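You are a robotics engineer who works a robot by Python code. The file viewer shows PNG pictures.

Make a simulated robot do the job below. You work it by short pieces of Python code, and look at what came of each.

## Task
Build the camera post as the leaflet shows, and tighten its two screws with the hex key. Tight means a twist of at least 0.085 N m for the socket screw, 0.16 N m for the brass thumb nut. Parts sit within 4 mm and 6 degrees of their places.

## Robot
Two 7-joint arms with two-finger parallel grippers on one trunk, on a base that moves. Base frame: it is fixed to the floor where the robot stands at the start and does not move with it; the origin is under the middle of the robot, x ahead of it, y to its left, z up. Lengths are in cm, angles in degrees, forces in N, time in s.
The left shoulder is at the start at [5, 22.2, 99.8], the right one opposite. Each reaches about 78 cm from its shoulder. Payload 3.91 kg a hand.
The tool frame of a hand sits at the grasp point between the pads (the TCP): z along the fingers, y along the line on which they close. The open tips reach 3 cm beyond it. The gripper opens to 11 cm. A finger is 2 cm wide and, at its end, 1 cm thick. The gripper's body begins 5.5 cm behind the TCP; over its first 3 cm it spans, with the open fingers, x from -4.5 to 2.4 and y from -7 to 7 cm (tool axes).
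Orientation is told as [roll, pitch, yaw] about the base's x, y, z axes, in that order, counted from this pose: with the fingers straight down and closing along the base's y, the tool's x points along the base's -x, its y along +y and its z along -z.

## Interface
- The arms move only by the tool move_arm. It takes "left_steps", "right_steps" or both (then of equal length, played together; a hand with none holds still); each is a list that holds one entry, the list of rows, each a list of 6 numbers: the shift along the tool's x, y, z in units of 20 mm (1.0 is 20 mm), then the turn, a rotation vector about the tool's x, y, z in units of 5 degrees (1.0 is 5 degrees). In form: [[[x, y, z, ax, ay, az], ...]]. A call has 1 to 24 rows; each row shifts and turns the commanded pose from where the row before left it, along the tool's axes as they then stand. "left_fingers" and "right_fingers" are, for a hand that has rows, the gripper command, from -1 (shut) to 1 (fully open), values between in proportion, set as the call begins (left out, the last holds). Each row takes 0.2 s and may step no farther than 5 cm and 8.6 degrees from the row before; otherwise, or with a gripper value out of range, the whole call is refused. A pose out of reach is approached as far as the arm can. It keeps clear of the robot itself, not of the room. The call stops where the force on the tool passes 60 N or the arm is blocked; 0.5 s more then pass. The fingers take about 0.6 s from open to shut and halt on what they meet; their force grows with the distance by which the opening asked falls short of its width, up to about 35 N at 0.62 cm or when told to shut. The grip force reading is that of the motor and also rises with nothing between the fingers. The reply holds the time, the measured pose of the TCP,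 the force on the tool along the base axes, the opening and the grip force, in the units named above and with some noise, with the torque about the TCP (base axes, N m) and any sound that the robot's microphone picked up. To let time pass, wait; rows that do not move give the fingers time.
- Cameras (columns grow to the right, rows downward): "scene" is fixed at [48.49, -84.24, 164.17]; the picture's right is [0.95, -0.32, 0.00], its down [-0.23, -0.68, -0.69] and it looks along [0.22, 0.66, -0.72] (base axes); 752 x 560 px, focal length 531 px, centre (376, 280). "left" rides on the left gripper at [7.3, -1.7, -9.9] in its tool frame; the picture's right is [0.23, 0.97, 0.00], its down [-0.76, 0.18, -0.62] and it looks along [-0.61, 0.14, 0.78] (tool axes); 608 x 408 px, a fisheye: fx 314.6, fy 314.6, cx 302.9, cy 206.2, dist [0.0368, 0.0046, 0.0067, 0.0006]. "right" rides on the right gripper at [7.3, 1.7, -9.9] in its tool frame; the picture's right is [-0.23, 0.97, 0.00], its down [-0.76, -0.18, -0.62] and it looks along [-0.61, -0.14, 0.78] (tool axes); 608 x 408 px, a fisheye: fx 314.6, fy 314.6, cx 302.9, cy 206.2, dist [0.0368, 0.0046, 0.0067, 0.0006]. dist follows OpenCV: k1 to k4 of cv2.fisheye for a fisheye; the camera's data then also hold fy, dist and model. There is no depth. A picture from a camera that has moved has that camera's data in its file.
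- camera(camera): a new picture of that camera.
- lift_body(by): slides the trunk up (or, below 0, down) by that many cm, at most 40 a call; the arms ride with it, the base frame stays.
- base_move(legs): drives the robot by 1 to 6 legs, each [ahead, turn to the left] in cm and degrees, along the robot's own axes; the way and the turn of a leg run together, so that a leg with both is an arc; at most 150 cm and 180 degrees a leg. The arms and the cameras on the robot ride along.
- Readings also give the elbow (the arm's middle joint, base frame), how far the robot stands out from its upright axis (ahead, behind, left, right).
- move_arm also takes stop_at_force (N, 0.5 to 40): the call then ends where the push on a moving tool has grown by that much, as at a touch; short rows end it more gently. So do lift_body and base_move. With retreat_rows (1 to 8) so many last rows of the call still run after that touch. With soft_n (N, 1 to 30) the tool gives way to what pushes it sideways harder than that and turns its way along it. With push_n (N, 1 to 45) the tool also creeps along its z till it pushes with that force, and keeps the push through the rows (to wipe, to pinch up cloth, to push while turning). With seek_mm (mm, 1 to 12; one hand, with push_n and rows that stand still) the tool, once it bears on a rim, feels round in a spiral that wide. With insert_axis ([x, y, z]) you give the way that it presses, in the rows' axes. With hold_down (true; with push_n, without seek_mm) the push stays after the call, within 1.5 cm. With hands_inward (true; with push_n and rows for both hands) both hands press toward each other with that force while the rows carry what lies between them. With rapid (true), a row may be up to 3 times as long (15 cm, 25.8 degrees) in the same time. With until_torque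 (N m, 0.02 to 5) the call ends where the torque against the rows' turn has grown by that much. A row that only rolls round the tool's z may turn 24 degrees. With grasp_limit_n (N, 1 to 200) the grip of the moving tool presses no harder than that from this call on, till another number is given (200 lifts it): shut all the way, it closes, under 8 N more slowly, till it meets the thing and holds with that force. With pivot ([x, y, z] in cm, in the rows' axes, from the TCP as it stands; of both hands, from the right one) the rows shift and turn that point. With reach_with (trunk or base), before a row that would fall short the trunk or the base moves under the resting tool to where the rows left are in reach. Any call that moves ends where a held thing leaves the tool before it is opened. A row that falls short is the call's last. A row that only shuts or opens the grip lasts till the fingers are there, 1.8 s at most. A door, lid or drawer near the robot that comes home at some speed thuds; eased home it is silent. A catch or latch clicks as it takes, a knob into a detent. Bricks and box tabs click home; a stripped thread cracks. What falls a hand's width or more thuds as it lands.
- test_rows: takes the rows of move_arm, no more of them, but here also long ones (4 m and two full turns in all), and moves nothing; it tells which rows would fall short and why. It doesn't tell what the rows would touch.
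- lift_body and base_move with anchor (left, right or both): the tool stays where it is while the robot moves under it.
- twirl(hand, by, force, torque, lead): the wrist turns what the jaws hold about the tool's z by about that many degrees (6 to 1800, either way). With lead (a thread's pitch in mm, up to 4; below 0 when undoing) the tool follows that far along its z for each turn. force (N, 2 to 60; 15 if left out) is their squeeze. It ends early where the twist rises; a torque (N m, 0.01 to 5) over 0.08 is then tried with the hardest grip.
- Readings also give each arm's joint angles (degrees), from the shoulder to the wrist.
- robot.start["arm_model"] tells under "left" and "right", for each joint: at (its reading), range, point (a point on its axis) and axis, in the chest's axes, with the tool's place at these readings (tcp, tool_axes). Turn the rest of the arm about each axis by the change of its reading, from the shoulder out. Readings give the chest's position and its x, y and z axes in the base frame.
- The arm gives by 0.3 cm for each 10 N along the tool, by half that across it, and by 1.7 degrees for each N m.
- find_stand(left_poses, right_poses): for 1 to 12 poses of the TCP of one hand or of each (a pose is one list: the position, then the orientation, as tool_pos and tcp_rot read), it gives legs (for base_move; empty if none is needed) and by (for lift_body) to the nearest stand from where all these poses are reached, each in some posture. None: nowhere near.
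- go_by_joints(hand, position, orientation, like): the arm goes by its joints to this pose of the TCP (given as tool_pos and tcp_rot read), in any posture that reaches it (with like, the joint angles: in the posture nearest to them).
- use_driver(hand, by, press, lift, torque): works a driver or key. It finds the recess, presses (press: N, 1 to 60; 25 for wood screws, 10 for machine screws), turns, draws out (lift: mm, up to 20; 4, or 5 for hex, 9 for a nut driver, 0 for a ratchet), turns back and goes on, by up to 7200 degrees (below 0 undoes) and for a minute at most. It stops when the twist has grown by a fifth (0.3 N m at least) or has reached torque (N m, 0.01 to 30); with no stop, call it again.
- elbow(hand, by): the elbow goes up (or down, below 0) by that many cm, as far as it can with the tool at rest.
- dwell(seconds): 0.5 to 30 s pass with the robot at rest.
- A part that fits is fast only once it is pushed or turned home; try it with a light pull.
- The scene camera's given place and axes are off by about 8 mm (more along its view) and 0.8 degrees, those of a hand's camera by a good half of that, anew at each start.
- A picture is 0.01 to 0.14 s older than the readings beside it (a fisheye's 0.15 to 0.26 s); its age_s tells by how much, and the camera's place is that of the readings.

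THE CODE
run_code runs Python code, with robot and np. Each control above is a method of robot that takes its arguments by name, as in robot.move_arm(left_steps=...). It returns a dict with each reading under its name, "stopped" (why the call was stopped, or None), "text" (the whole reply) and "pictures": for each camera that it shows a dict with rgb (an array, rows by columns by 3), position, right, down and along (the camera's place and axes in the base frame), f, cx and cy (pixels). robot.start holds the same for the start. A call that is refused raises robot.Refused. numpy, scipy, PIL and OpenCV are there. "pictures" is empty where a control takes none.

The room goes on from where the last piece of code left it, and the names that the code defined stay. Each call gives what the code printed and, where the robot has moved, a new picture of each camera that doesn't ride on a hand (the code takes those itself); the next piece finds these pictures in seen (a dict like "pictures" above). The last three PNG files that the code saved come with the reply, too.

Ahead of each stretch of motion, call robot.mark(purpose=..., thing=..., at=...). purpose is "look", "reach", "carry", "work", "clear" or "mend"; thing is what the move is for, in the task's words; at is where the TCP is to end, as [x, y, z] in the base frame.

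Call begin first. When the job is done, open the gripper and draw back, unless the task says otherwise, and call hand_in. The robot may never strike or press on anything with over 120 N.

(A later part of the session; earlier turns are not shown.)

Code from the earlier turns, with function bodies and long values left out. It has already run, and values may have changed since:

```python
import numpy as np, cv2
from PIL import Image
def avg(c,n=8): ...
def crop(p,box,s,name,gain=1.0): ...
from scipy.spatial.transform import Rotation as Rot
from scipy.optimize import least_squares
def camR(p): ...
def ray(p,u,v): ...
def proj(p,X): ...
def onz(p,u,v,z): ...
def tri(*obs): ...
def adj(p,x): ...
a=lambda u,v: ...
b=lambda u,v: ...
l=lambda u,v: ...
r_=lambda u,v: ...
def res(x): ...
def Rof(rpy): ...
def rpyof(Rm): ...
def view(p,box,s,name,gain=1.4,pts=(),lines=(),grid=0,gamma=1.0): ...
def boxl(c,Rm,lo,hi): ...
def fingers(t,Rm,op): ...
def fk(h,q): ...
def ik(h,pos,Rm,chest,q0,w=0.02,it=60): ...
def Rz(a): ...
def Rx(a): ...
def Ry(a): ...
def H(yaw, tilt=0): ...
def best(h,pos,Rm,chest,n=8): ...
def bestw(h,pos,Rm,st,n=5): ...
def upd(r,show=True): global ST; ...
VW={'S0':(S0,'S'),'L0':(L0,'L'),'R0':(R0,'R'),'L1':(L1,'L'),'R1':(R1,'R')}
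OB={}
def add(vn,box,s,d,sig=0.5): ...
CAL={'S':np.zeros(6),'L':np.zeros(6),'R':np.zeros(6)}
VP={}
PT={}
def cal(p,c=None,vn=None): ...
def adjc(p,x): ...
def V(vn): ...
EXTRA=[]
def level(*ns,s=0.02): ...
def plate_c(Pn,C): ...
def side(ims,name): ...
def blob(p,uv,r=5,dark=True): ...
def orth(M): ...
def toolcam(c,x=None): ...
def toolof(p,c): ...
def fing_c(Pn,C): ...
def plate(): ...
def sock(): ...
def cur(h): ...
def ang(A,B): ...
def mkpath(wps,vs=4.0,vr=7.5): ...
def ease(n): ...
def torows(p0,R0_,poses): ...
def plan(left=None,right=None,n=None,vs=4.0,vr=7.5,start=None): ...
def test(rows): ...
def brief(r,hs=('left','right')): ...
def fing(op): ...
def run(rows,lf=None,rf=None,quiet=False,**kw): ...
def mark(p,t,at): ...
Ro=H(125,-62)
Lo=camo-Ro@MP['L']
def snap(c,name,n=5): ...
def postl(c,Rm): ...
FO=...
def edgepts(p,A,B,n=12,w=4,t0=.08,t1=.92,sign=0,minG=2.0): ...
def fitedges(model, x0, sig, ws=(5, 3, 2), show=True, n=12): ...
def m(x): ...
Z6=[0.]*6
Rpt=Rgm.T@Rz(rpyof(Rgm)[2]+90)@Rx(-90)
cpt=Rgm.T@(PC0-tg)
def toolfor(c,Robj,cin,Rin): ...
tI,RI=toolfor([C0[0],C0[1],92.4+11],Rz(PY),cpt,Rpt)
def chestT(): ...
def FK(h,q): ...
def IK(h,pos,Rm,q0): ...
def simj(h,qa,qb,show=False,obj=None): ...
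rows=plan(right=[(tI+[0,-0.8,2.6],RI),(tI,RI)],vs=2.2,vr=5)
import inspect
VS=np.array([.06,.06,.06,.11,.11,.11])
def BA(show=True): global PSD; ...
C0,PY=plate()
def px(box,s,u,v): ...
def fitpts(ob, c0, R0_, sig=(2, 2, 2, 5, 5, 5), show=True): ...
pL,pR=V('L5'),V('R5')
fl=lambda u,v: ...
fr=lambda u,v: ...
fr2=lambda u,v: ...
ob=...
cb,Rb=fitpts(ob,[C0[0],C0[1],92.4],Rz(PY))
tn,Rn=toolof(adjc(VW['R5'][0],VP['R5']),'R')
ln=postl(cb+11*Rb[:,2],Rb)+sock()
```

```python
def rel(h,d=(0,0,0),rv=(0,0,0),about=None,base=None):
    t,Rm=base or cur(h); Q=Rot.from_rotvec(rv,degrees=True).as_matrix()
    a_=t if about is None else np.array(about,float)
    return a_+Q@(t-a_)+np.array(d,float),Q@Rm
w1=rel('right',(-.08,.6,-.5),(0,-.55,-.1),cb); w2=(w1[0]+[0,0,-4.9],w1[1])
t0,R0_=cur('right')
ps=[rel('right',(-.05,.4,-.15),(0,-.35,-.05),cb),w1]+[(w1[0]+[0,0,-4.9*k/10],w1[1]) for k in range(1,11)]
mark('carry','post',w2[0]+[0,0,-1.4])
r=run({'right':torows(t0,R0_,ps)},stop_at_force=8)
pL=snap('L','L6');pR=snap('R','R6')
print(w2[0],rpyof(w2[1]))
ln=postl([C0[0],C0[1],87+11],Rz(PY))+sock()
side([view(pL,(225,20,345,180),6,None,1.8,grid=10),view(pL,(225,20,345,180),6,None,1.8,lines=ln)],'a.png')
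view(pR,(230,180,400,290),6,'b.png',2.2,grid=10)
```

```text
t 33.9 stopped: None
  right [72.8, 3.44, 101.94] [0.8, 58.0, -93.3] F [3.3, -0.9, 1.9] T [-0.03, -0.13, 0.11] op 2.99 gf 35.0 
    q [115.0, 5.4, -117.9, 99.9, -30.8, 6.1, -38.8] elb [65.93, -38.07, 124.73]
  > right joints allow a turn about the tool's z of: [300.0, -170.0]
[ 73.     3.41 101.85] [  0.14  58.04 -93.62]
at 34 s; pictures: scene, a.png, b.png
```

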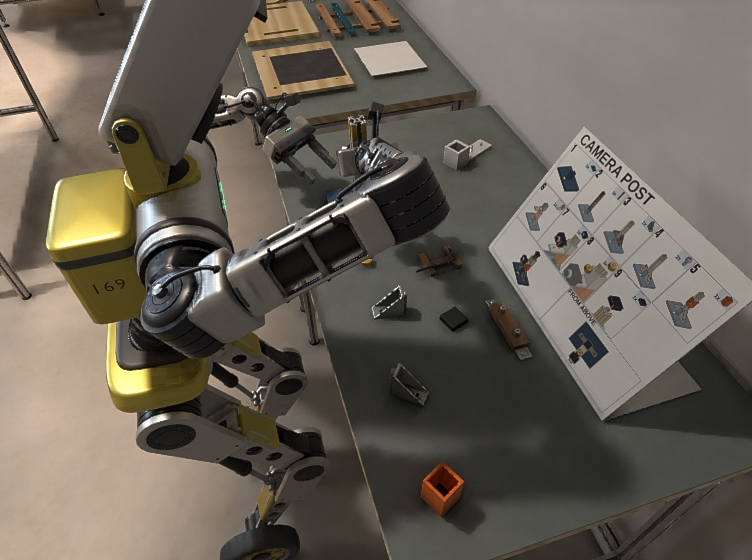

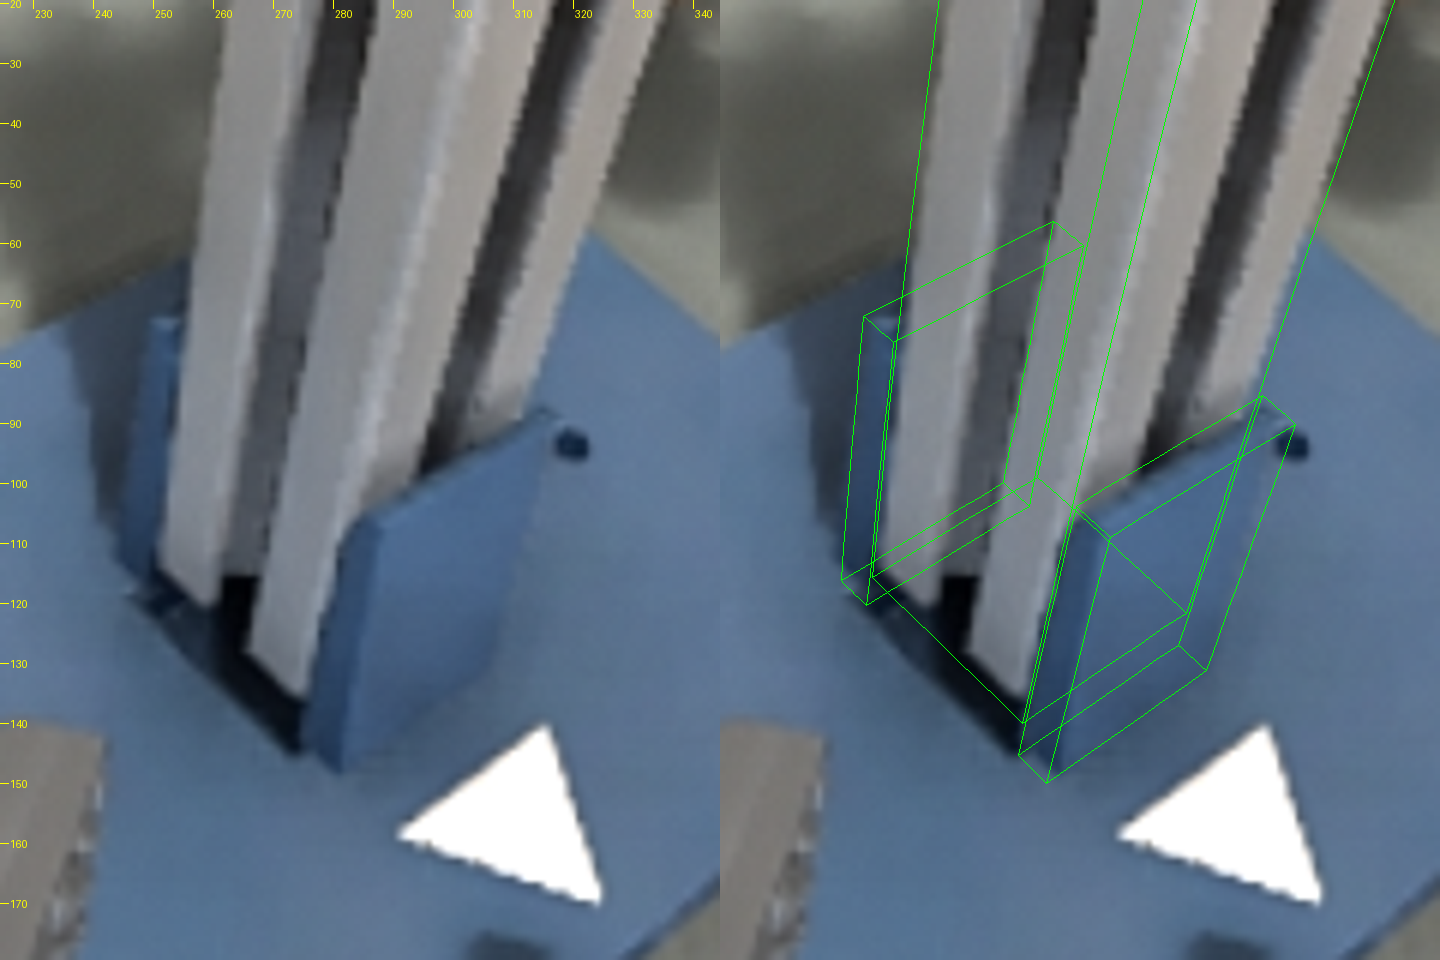

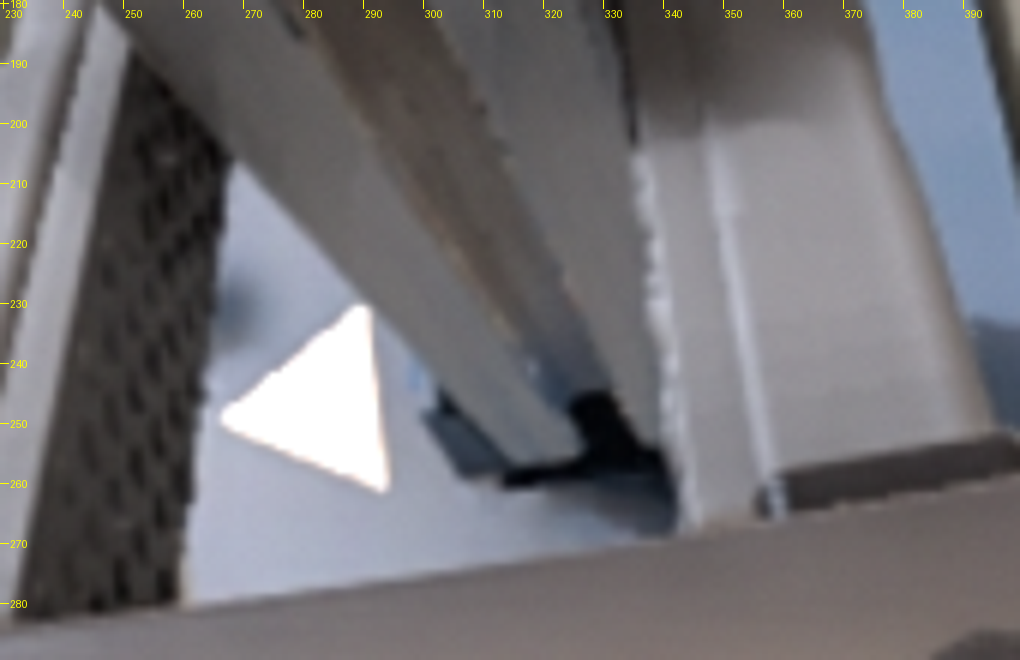

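```python
t0,R0_=cur('right'); ft=np.array([C0[0],C0[1],88.5])
w1=rel('right',(.05,.1,-.2),(0,.5,-.2),ft)
ps=[w1]+[(w1[0]+[0,0,-.25*k],w1[1]) for k in range(1,11)]
r=run({'right':torows(t0,R0_,ps)},stop_at_force=14)
pL=snap('L','L7');pR=snap('R','R7')
side([view(pL,(225,20,345,180),6,None,1.8,grid=10),view(pR,(230,180,400,290),4,None,2.2,grid=10)],'a.png')
```

```text
t 36.0 stopped: stopped in row 8 (right hand): the force on the tool changed by as much as was asked; the commanded pose now lies on the row's line, as far along as the tool got
  right [72.91, 3.52, 100.84] [-0.6, 57.8, -94.5] F [-0.1, 0.6, -4.5] T [-0.02, -0.14, 0.09] op 2.99 gf 35.6 
    q [113.2, 5.0, -118.3, 99.3, -31.2, 5.7, -39.1] elb [66.3, -37.67, 123.72]
  > right joints allow a turn about the tool's z of: [310.0, -170.0]
  > stopped in row 8 (right hand): the force on the tool changed by as much as was asked; the commanded pose now lies on the row's line, as far along as the tool got
at 36 s; pictures: scene, a.png
```

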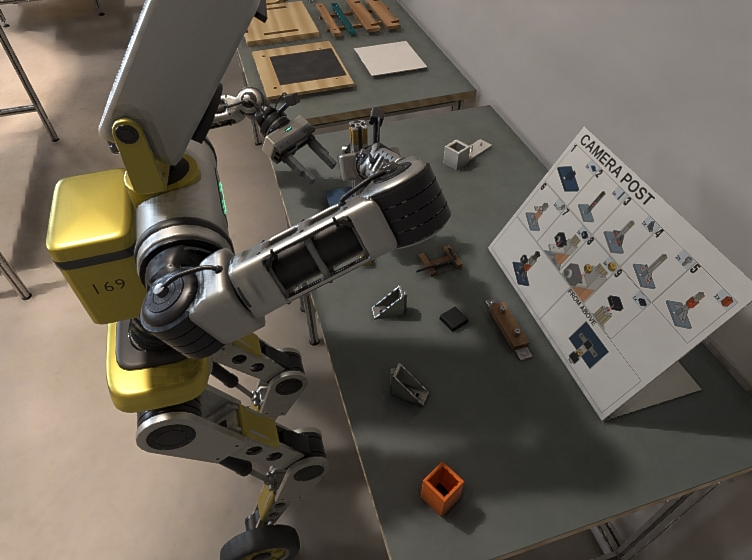

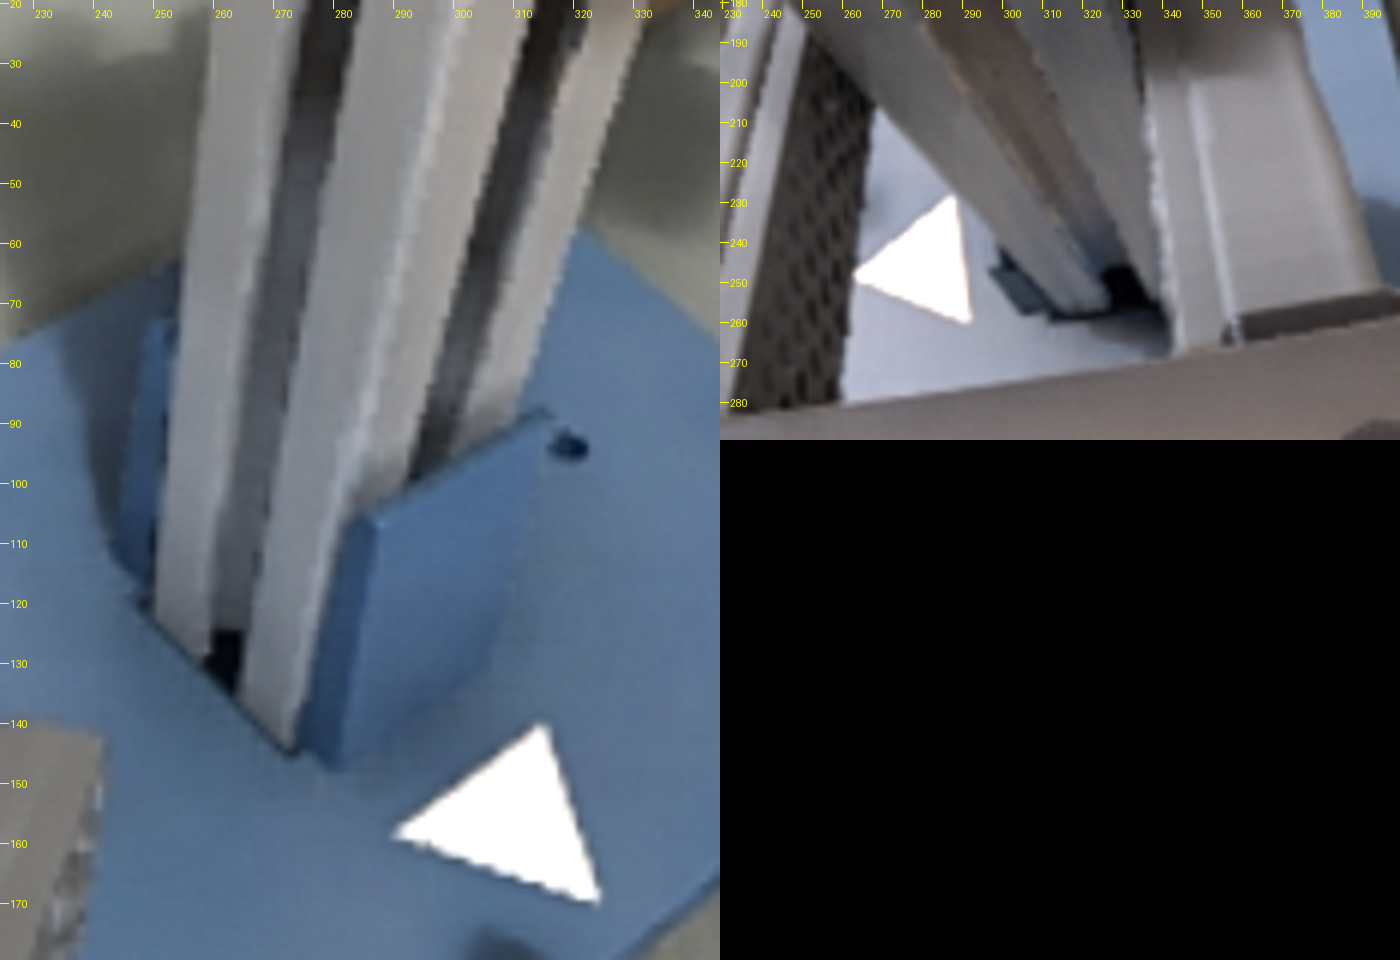

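```python
t0,R0_=cur('right')
mark('work','post',t0+[0,0,-.3])
ps=[(t0+[0,0,-.15*k],R0_) for k in (1,2,3,4,4,4)]
r=run({'right':torows(t0,R0_,ps)})
pL=snap('L','L8')
side([view(V('L7'),(235,100,300,160),11,None,1.8,grid=10),view(pL,(235,100,300,160),11,None,1.8,grid=10)],'a.png')
```

```text
t 37.2 stopped: None
  right [72.98, 3.53, 100.29] [-0.5, 58.1, -94.4] F [-0.3, -1.4, 0.7] T [-0.12, -0.1, 0.1] op 2.99 gf 35.0 
    q [112.5, 4.9, -118.5, 99.2, -31.5, 5.2, -39.4] elb [66.63, -37.98, 123.43]
  > right joints allow a turn about the tool's z of: [310.0, -170.0]
at 37 s; pictures: scene, a.png
```

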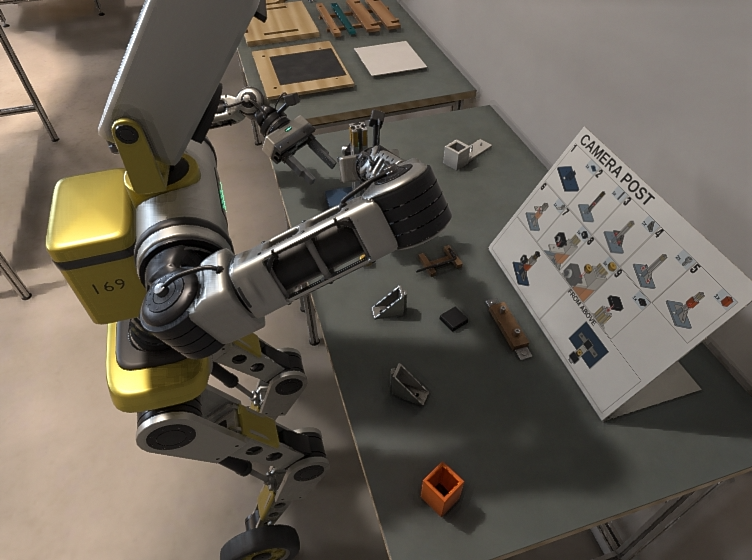

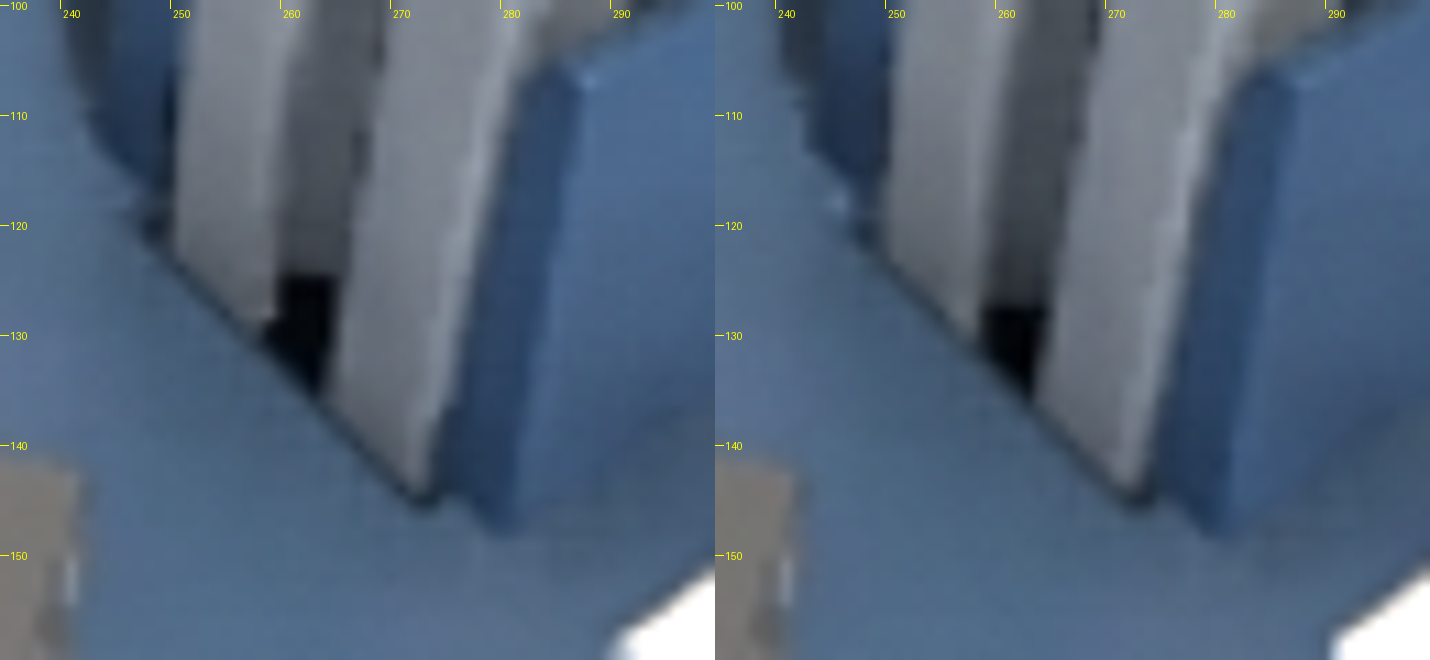

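```python
ZT=84.85
def brk(c,Rm,Lb=5.5,Hb=5.0,Wb=2.8,tb=.5):
    # origin: middle of the back's lower edge; x toward the toe
    T=lambda *v:np.array(c)+Rm@np.array(v,float);L=[]
    for s in(-1,1): L.append([T(0,s*Wb/2,0),T(Lb,s*Wb/2,0),T(Lb,s*Wb/2,tb),T(.4,s*Wb/2,Hb),T(0,s*Wb/2,Hb),T(0,s*Wb/2,0)])
    for x_,z_ in[(Lb,0),(Lb,tb),(0,Hb),(.4,Hb),(0,0)]: L.append([T(x_,-Wb/2,z_),T(x_,Wb/2,z_)])
    L.append([T(4+.33*np.cos(a_),.33*np.sin(a_),tb) for a_ in np.linspace(0,2*np.pi,9)])
    return L
y1,y2=169.5,-41.5
B1=np.r_[PT['b1h'][:2]-4*Rz(y1)[:2,0],ZT];B2=np.r_[PT['b2h'][:2]-4*Rz(y2)[:2,0],ZT]
ln=brk(B1,Rz(y1))+brk(B2,Rz(y2))
def auto(vn,X,rad,size,gain=2,**k):
    p=V(vn) if isinstance(vn,str) else vn; uv=proj(p,X); r=int(rad*p['f']/np.linalg.norm(np.array(X)-p['position']))+2
    box=(int(uv[0])-r,int(uv[1])-r,int(uv[0])+r,int(uv[1])+r); s=size/(2*r)
    if k.pop('say',False): print(vn if isinstance(vn,str) else '',box[:2],round(s,3))
    return view(p,box,s,None,gain,**k)
def grid(ims,nc,name):
    w=max(i.width for i in ims);h=max(i.height for i in ims);o=Image.new('RGB',(w*nc,h*(-(-len(ims)//nc))))
    for k,i in enumerate(ims):o.paste(i,(k%nc*w,k//nc*h))
    o.save(name)
m1=B1+Rz(y1)@[2,0,2];m2=B2+Rz(y2)@[2,0,2]
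grid([auto(v,m1,5,480,2,lines=ln) for v in['S0','L1','L2','R1','R0']]+[auto('S0',m2,5,480,2,lines=ln)],3,'a.png')
grid([auto(v,m1,5,480,2) for v in['S0','L1','L2','R1','R0']]+[auto('S0',m2,5,480,2)],3,'b.png')
view(V('R2'),(0,0,160,160),6,'c.png',3,lines=ln)
```

```text
at 37 s; pictures: a.png, b.png, c.png
```

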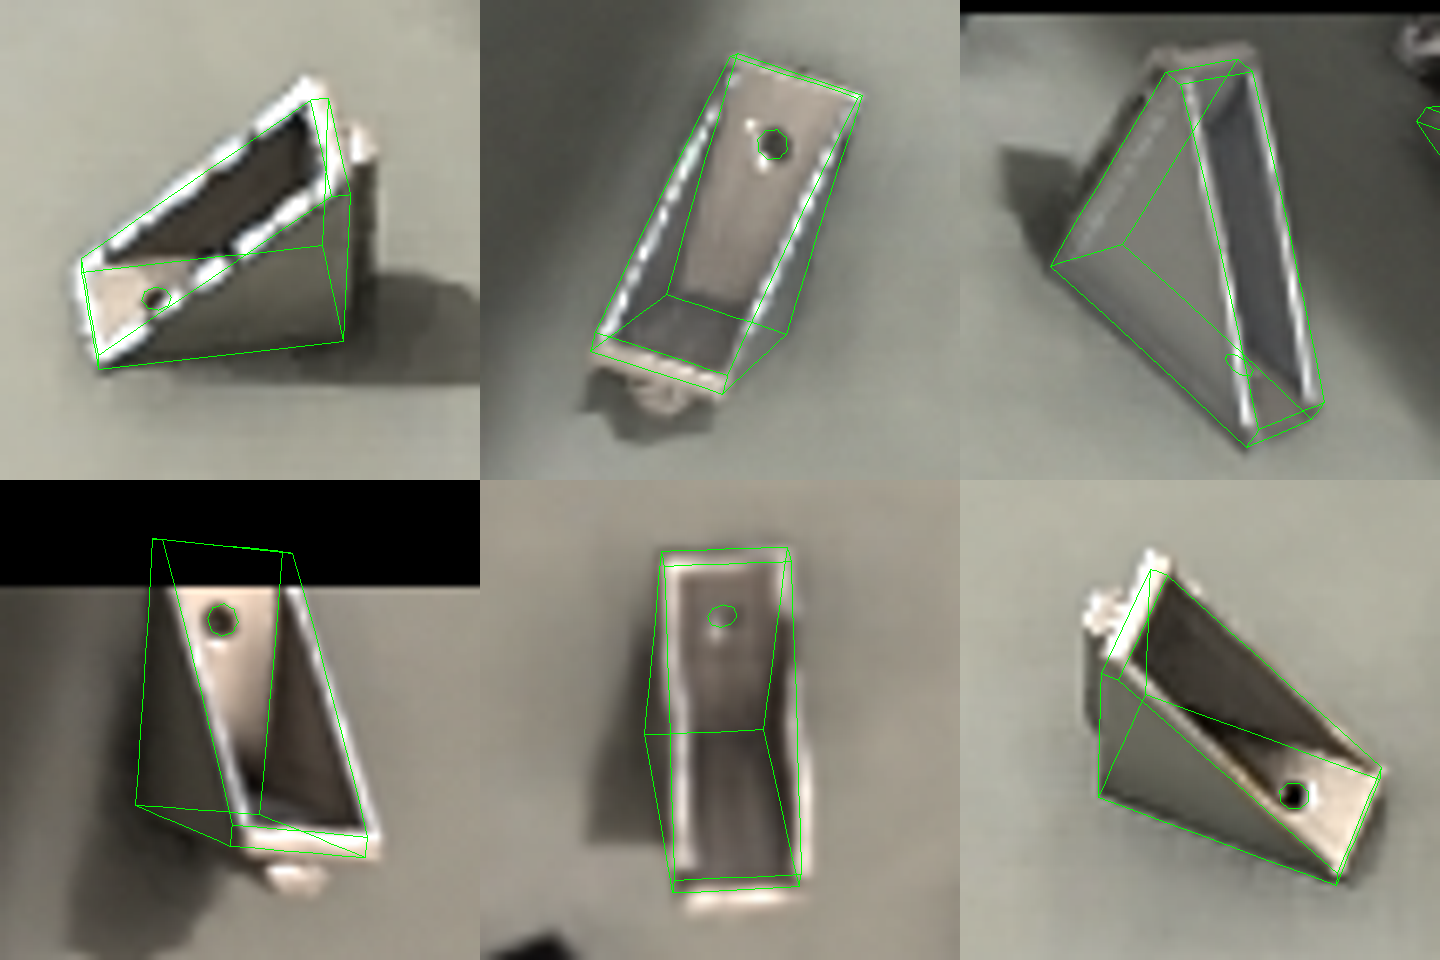

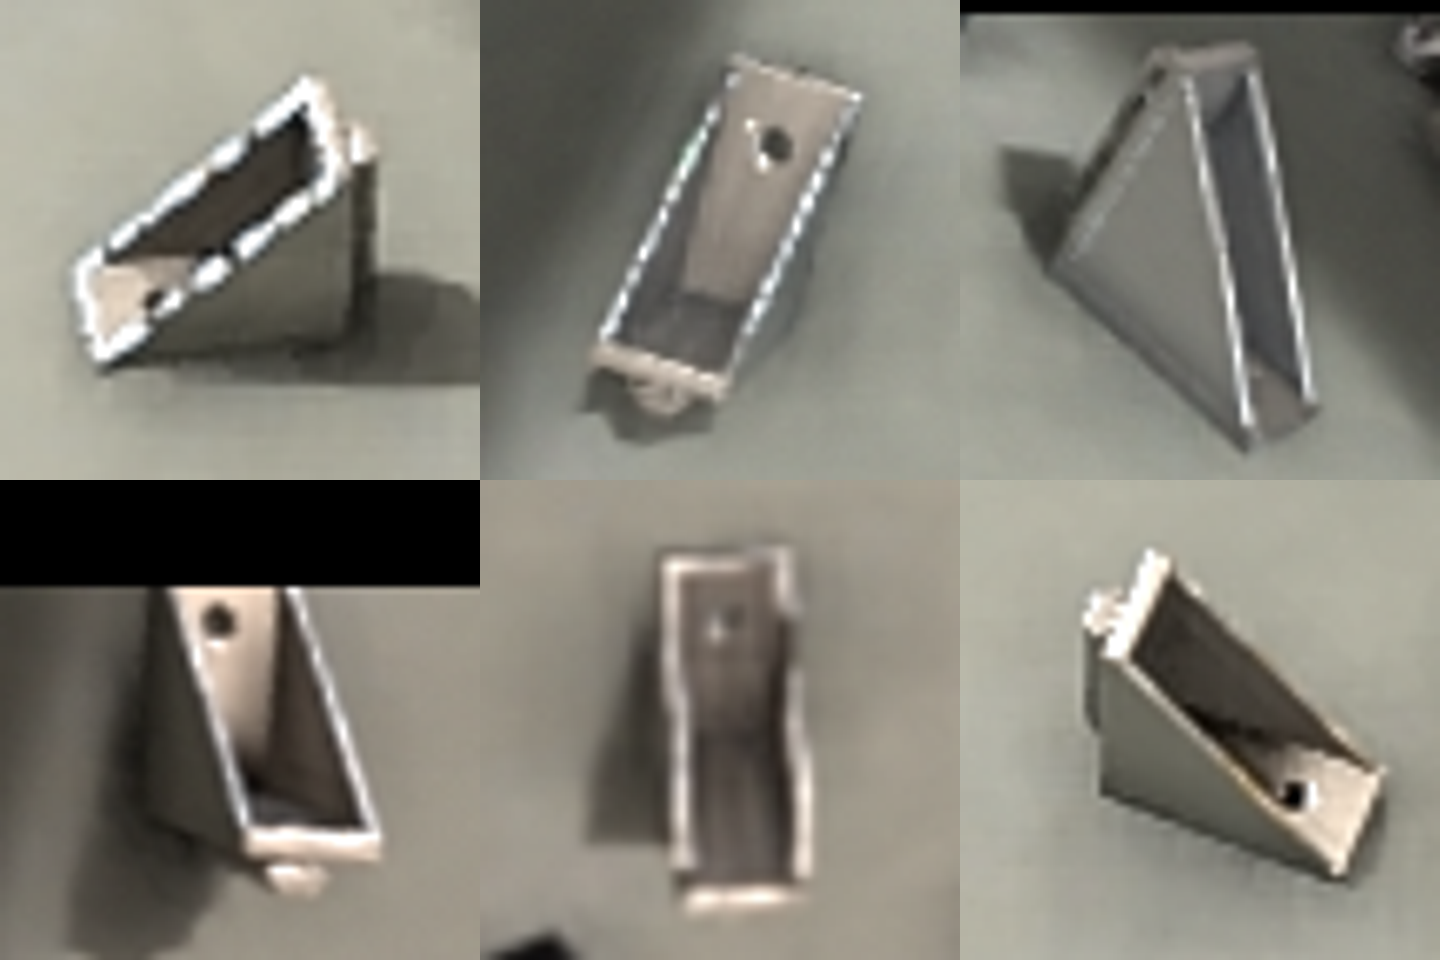

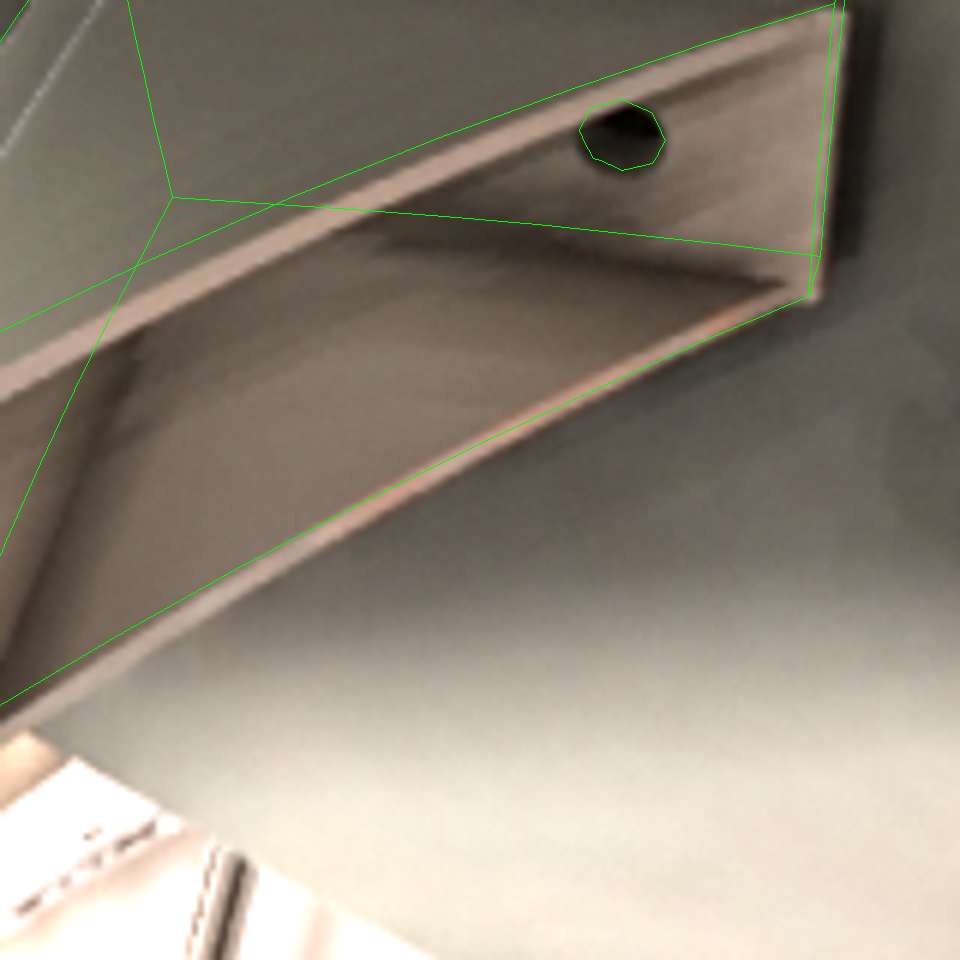

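```python
CMD={h:cur(h) for h in('left','right')}
CMD['left']=(Lo,Ro)
def apply(pose,rw):
    p,Rm=pose
    for r in rw: p=p+Rm@np.array(r[:3])*2;Rm=Rm@Rot.from_rotvec(np.array(r[3:])*5,degrees=True).as_matrix()
    return p,Rm
_plan=plan
def plan(left=None,right=None,**k): return _plan(left,right,start=CMD,**k)
def run(rows,lf=None,rf=None,quiet=False,**kw):
    N=len(next(iter(rows.values()))); k=int(np.ceil(N/24)); m=int(np.ceil(N/k))
    for i in range(0,N,m):
        a_={h+'_steps':[rw[i:i+m]] for h,rw in rows.items()}
        if lf is not None and 'left' in rows: a_['left_fingers']=fing(lf)
        if rf is not None and 'right' in rows: a_['right_fingers']=fing(rf)
        r=upd(robot.move_arm(**a_,**kw),False)
        for h,rw in rows.items():
            CMD[h]=apply(CMD[h],rw[i:i+m])
            if r['stopped'] or any(x in kw for x in('soft_n','push_n')) or np.linalg.norm(CMD[h][0]-cur(h)[0])>1.0: CMD[h]=cur(h)
        if r['stopped']: break
    if not quiet:
        brief(r,list(rows))
        for h in rows: print('  err',h,cur(h)[0]-CMD[h][0],Rot.from_matrix(cur(h)[1]@CMD[h][1].T).as_rotvec(degrees=True))
    return r
def brief(r,hs=('left','right')):
    print('t',r['time'],'stopped:',r['stopped'])
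    for h in hs: print(' ',h,r[h+'_tool_pos'],r[h+'_tcp_rot'],'F',r[h+'_wrist_force'],'T',r[h+'_ft_torque'],'op',r[h+'_opening'],'gf',r[h+'_grasp_force'],'\n    q',r[h+'_joint angles'],'elb',r[h+'_elbow'])
    known=('time','left_','right_','trunk travel','robot x','stands out','chest ','left joints allow','right joints allow','stopped in')
    for ln in r['text'].split('\n'):
        if not ln.startswith(known): print('  >',ln)
TB=45;GB=np.array([3.52,0,3.62])
def bgrasp(B,yaw): return B+Rz(yaw)@GB,H(yaw,-TB)
g2,Rg2=bgrasp(B2,y2); pre2=g2-3.5*Rg2[:,2]+[0,0,2.5]
t0,R0_=CMD['right']
mark('clear','post',t0+Rz(PY)@[0,-6,1])
run({'right':[Z6]},rf=5.6)
pL=snap('L','L9')
view(pL,(225,0,345,160),5,'a.png',1.8,lines=postl([C0[0],C0[1],85.6+11],Rz(PY)))
rows=plan(right=[(t0+Rz(PY)@[0,-6,1],R0_),([71,-24,103],H(-72,-50)),(pre2,Rg2)],vs=3.6)
test(rows);print(pre2)
```

```text
t 37.8 stopped: None
  right [72.99, 3.53, 100.25] [-0.5, 58.1, -94.3] F [-0.5, -1.1, -0.2] T [-0.01, -0.01, -0.03] op 5.58 gf 0.1 
    q [112.5, 4.9, -118.5, 99.2, -31.6, 5.1, -39.5] elb [66.8, -37.85, 122.97]
  err right [ 0.01  0.   -0.04] [-0.  -0.   0.1]
{'right': 16} every row is in reach
[ 69.7  -43.29  93.44]
at 39 s; pictures: scene, a.png
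```

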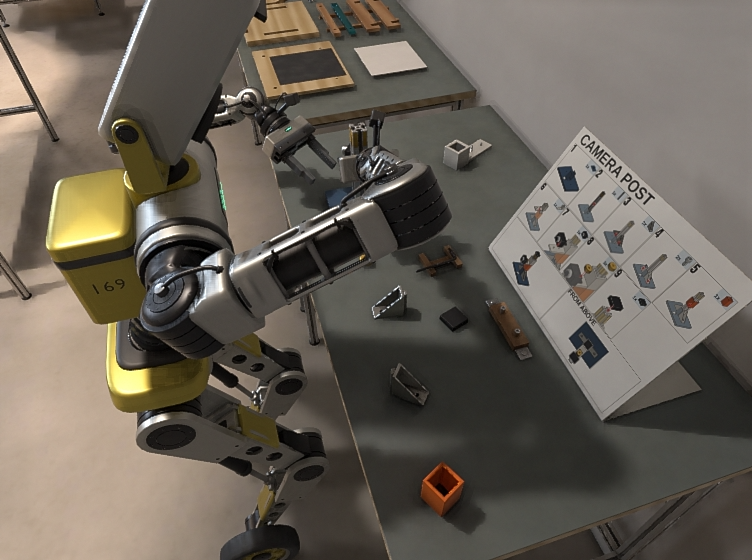

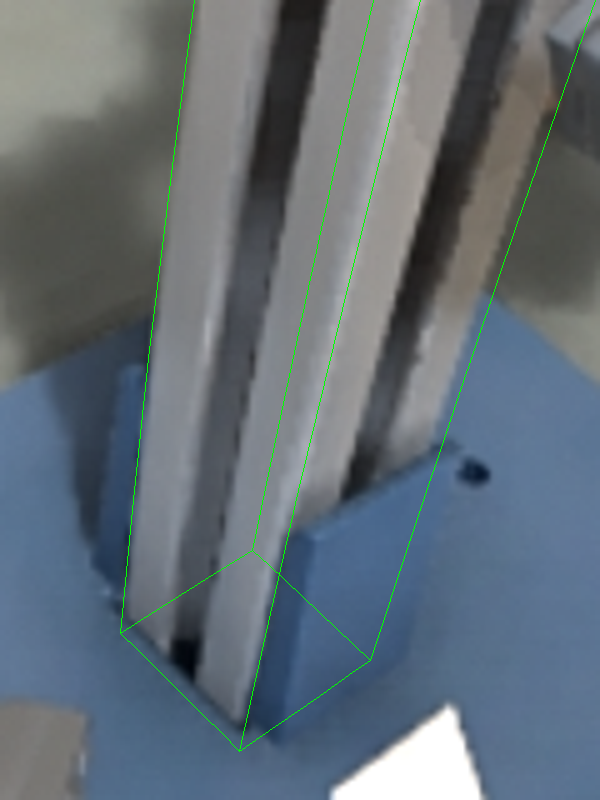

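```python
pR=snap('R','R9')
mark('reach','bracket',g2)
run(rows,rf=5.2)
pR=snap('R','R10')
ln=brk(B1,Rz(y1),Hb=5.5)+brk(B2,Rz(y2),Hb=5.5)
view(pR,(100,20,500,320),3.4,'a.png',2.2,lines=ln,grid=10)
view(V('R9'),(130,0,420,290),4,'b.png',1.6,lines=postl([C0[0],C0[1],85.6+11],Rz(PY)),grid=10)
```

```text
t 42.4 stopped: None
  right [69.51, -43.44, 93.81] [-0.1, 45.1, -41.6] F [0.2, 0.5, -0.2] T [0.0, -0.01, 0.0] op 5.18 gf 0.1 
    q [101.5, 62.3, -116.2, 90.6, -43.9, 94.2, -117.4] elb [53.68, -62.43, 115.16]
  err right [-0.19 -0.15  0.37] [ 0.01  0.12 -0.03]
at 42 s; pictures: scene, a.png, b.png
```

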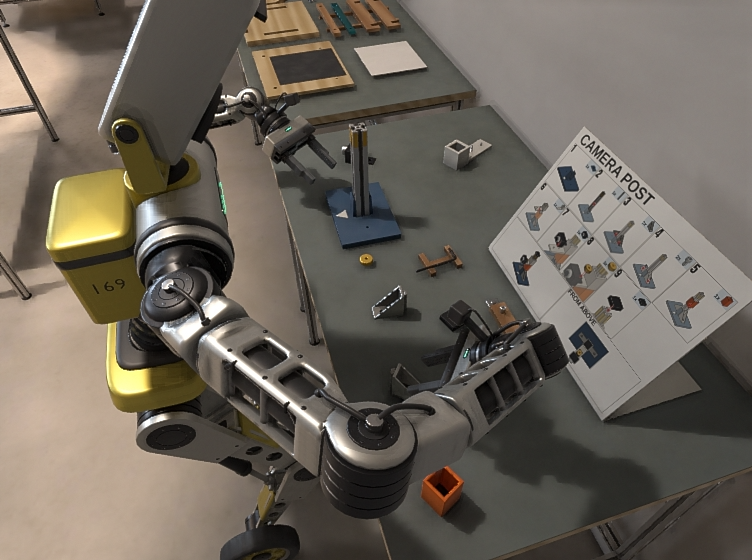

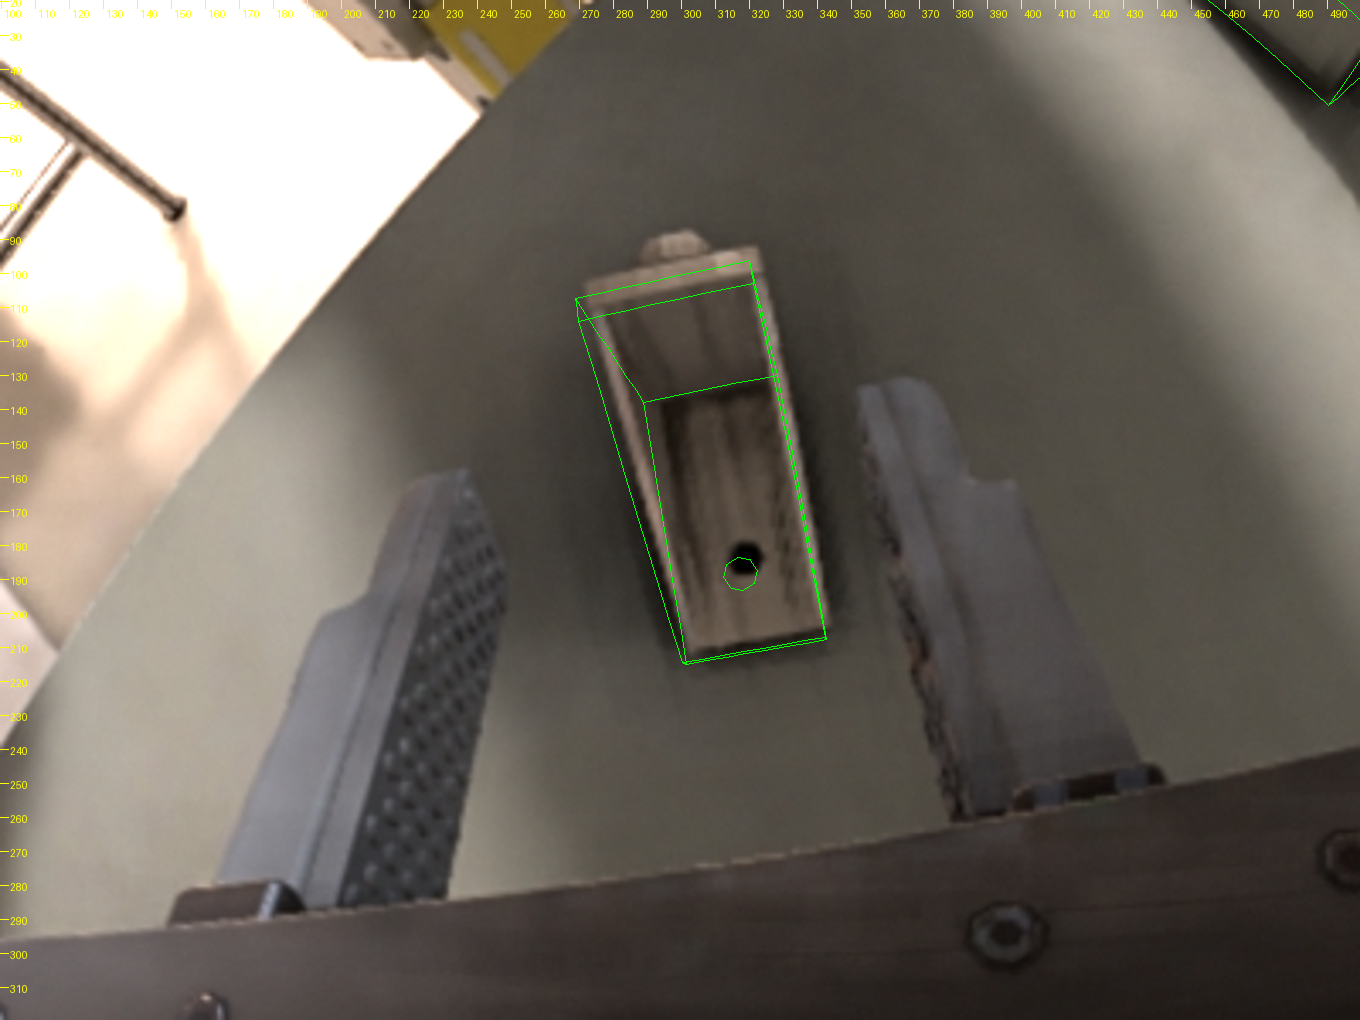

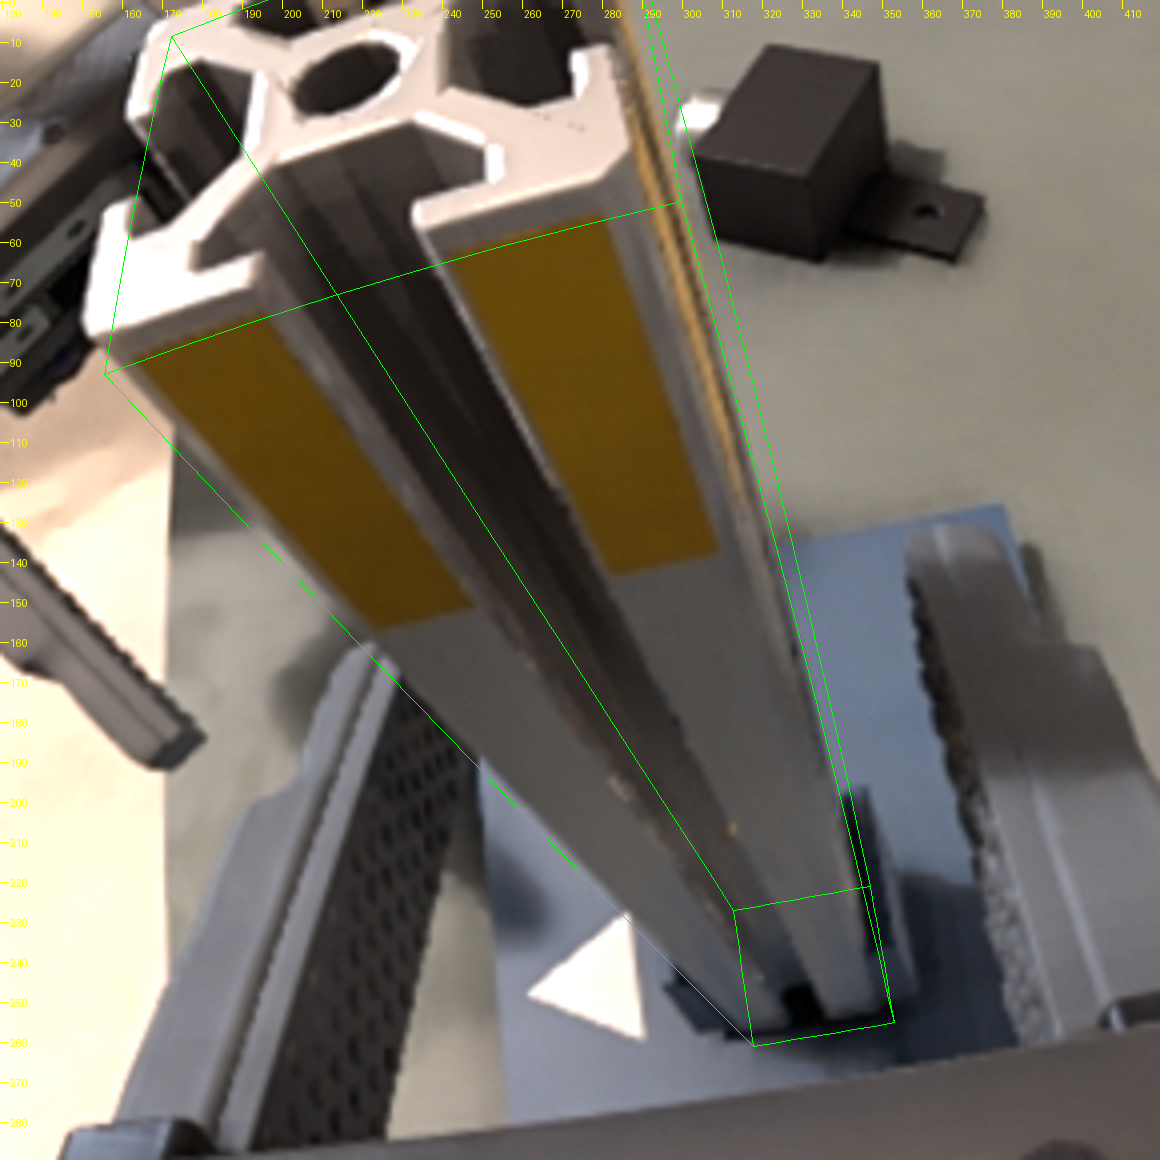

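```python
add('R9',(130,0),4,dict(tip=(523,993),triL=(630,910,1),triR=(647,1041),cBL=(1003,504),camh=(927,213),camT2=(693,160),camT3=(768,44),camT4=(879,64),camT1=(806,179),tabA=(957,253,1),tabB=(986,198,1)))
add('R10',(100,20),3.4,dict(b2h=(746,558,.4),b2fR=(688,652,.7),b2fL=(831,627,.7)))
FO+=[('R',(1,2.59,3),(100+857/3.4-.5,20+388/3.4-.5)),('R',(1,-2.59,3),(100+468/3.4-.5,20+467/3.4-.5)),('R',(-1,-2.59,3),(100+509/3.4-.5,20+570/3.4-.5)),('R',(1,2.79,3),(130+906/4-.5,534/4-.5))]
FP=np.zeros(3)
def fing_c(Pn,C):
    cs={c:toolcam(c,C[c]) for c in 'LR'}
    def rr(y): return np.concatenate([(proj(cs[c],np.array(X)+[y[0]+np.sign(X[0])*y[1],np.sign(X[1])*y[3],y[2]])-uv)/.8 for c,X,uv in FO]+[y/[.05,.05,.3,.05]])
    y=np.zeros(4);r0=rr(y);J=np.array([(rr(y+e*.01)-r0)/.01 for e in np.eye(4)]).T
    y=-np.linalg.lstsq(J,r0,rcond=None)[0]
    global FP;FP=y
    return r0+J@y
EXTRA[:]=[f for f in EXTRA if getattr(f,'__name__','')!='fing_c']+[fing_c]
BA(2); C0,PY=plate();print(C0,PY,PT['slAb'],PT['camB1'],FP,np.round(fing_c(None,CAL),1))
```

```text
cost 75.4 n 300
S [-0.65 -0.09  0.23 -1.29 -0.82 -0.07] [0.34 0.35 0.27 0.18 0.19 0.2 ]
L [ 0.05 -0.45 -0.41  0.05 -0.24 -0.37] [0.04 0.06 0.07 0.12 0.1  0.1 ]
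R [ 0.2  -0.06  0.02 -0.06  0.22 -0.28] [0.04 0.06 0.06 0.13 0.12 0.09]
S0 0.35 [-0.  0.  0. -0. -0.  0.] []
L0 0.35 [ 0.02 -0.02 -0.02  0.05  0.04  0.03] []
R0 0.41 [-0.03 -0.01 -0.    0.04 -0.09  0.04] []
L1 0.41 [ 0.01  0.03  0.02 -0.03 -0.03 -0.11] [('camT1', [-0.6, 1.3])]
R1 0.26 [ 0.06  0.05  0.01 -0.1   0.19  0.  ] []
L2 0.27 [ 0.05 -0.02 -0.05 -0.01  0.03  0.02] []
R2 0.5 [-0.05 -0.04 -0.04  0.06 -0.09  0.  ] []
S2 0.89 [ 0. -0. -0.  0.  0. -0.] []
L5 0.36 [ 0.01 -0.    0.04 -0.    0.03  0.01] []
R5 0.33 [-0.01  0.    0.02 -0.01 -0.03 -0.03] []
R9 0.36 [ 0.07 -0.01 -0.01  0.03  0.1   0.04] [('camT2', [-0.0, -1.3])]
R10 0.22 [-0.07  0.02  0.01 -0.03 -0.08 -0.01] []
[73.02  5.29 86.52] -3.5102726939825146 [ 62.54 -57.63  85.1 ] [78.02 24.46 85.1 ] [ 0.02 -0.02 -0.21  0.07] [-0.2 -0.3  0.2 -0.9  0.2 -0.1 -0.5 -0.4 -0.  -0.7  0.1  0.3  0.4 -0.3 -0.2 -2.  -0.5  0.8  0.2  0.3 -0.2  0.   0.4  0.2 -0.2 -0.8 -0.8  0.1  0.2
  0.2  1.4  3.6 -0.8 -0.2  0.4 -0.5 -0.7  1.5]
at 42 s; pictures: none, as the robot has not moved
```

```python
ZT=85.05;TIP=2.8
pR=V('R10');f=lambda u,v:px((100,20),3.4,u,v)
ob=[(pR,(4,0,.5),f(746,558),.4),(pR,(5.5,-1.4,.5),f(688,652)),(pR,(5.5,1.4,.5),f(831,627)),(pR,(0,-1.4,5.5),f(584,282)),(pR,(0,1.4,5.5),f(758,246))]
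ob+=[(V('R2'),(4,0,.5),OB['b2h']['R2'][:2],1),(V('R2'),(5.5,-1.4,.5),OB['b2fR']['R2'][:2],1.5)]
B2,RB2=fitpts(ob,np.r_[B2[:2],ZT],Rz(y2),sig=(1,1,.05,.01,.01,5))
y2=np.degrees(np.arctan2(RB2[1,0],RB2[0,0]));print(B2,y2)
GB=np.array([3.38,0,3.48])
g2,Rg2=bgrasp(B2,y2)
rows=plan(right=[(g2-1.8*Rg2[:,2]+[0,0,.6],Rg2),(g2,Rg2)],vs=1.8)
run(rows)
pR=snap('R','R11')
view(pR,(170,20,430,280),4,'a.png',2.4,lines=brk(B2,Rz(y2),Hb=5.5),grid=10)
```

```text
d [ 0.01  0.11  0.03 -0.   -0.   -0.41] sd [0.02 0.02 0.04 0.01 0.01 0.32] 
 res [[0.1, 2.0], [-0.3, -1.5], [-0.1, -1.2], [0.2, 0.2], [-0.2, -0.2], [1.0, -0.4], [-1.1, -0.2]]
[ 65.22 -39.21  85.08] -41.914999185958145
t 43.7 stopped: None
  right [67.43, -41.58, 88.74] [-0.4, 44.9, -42.3] F [-0.5, -0.5, -0.1] T [-0.02, 0.02, -0.02] op 5.18 gf 0.1 
    q [95.1, 62.5, -117.0, 95.2, -46.9, 85.4, -117.5] elb [53.53, -62.54, 113.3]
  err right [-0.3  -0.11  0.18] [-0.28  0.12 -0.1 ]
at 44 s; pictures: scene, a.png
```

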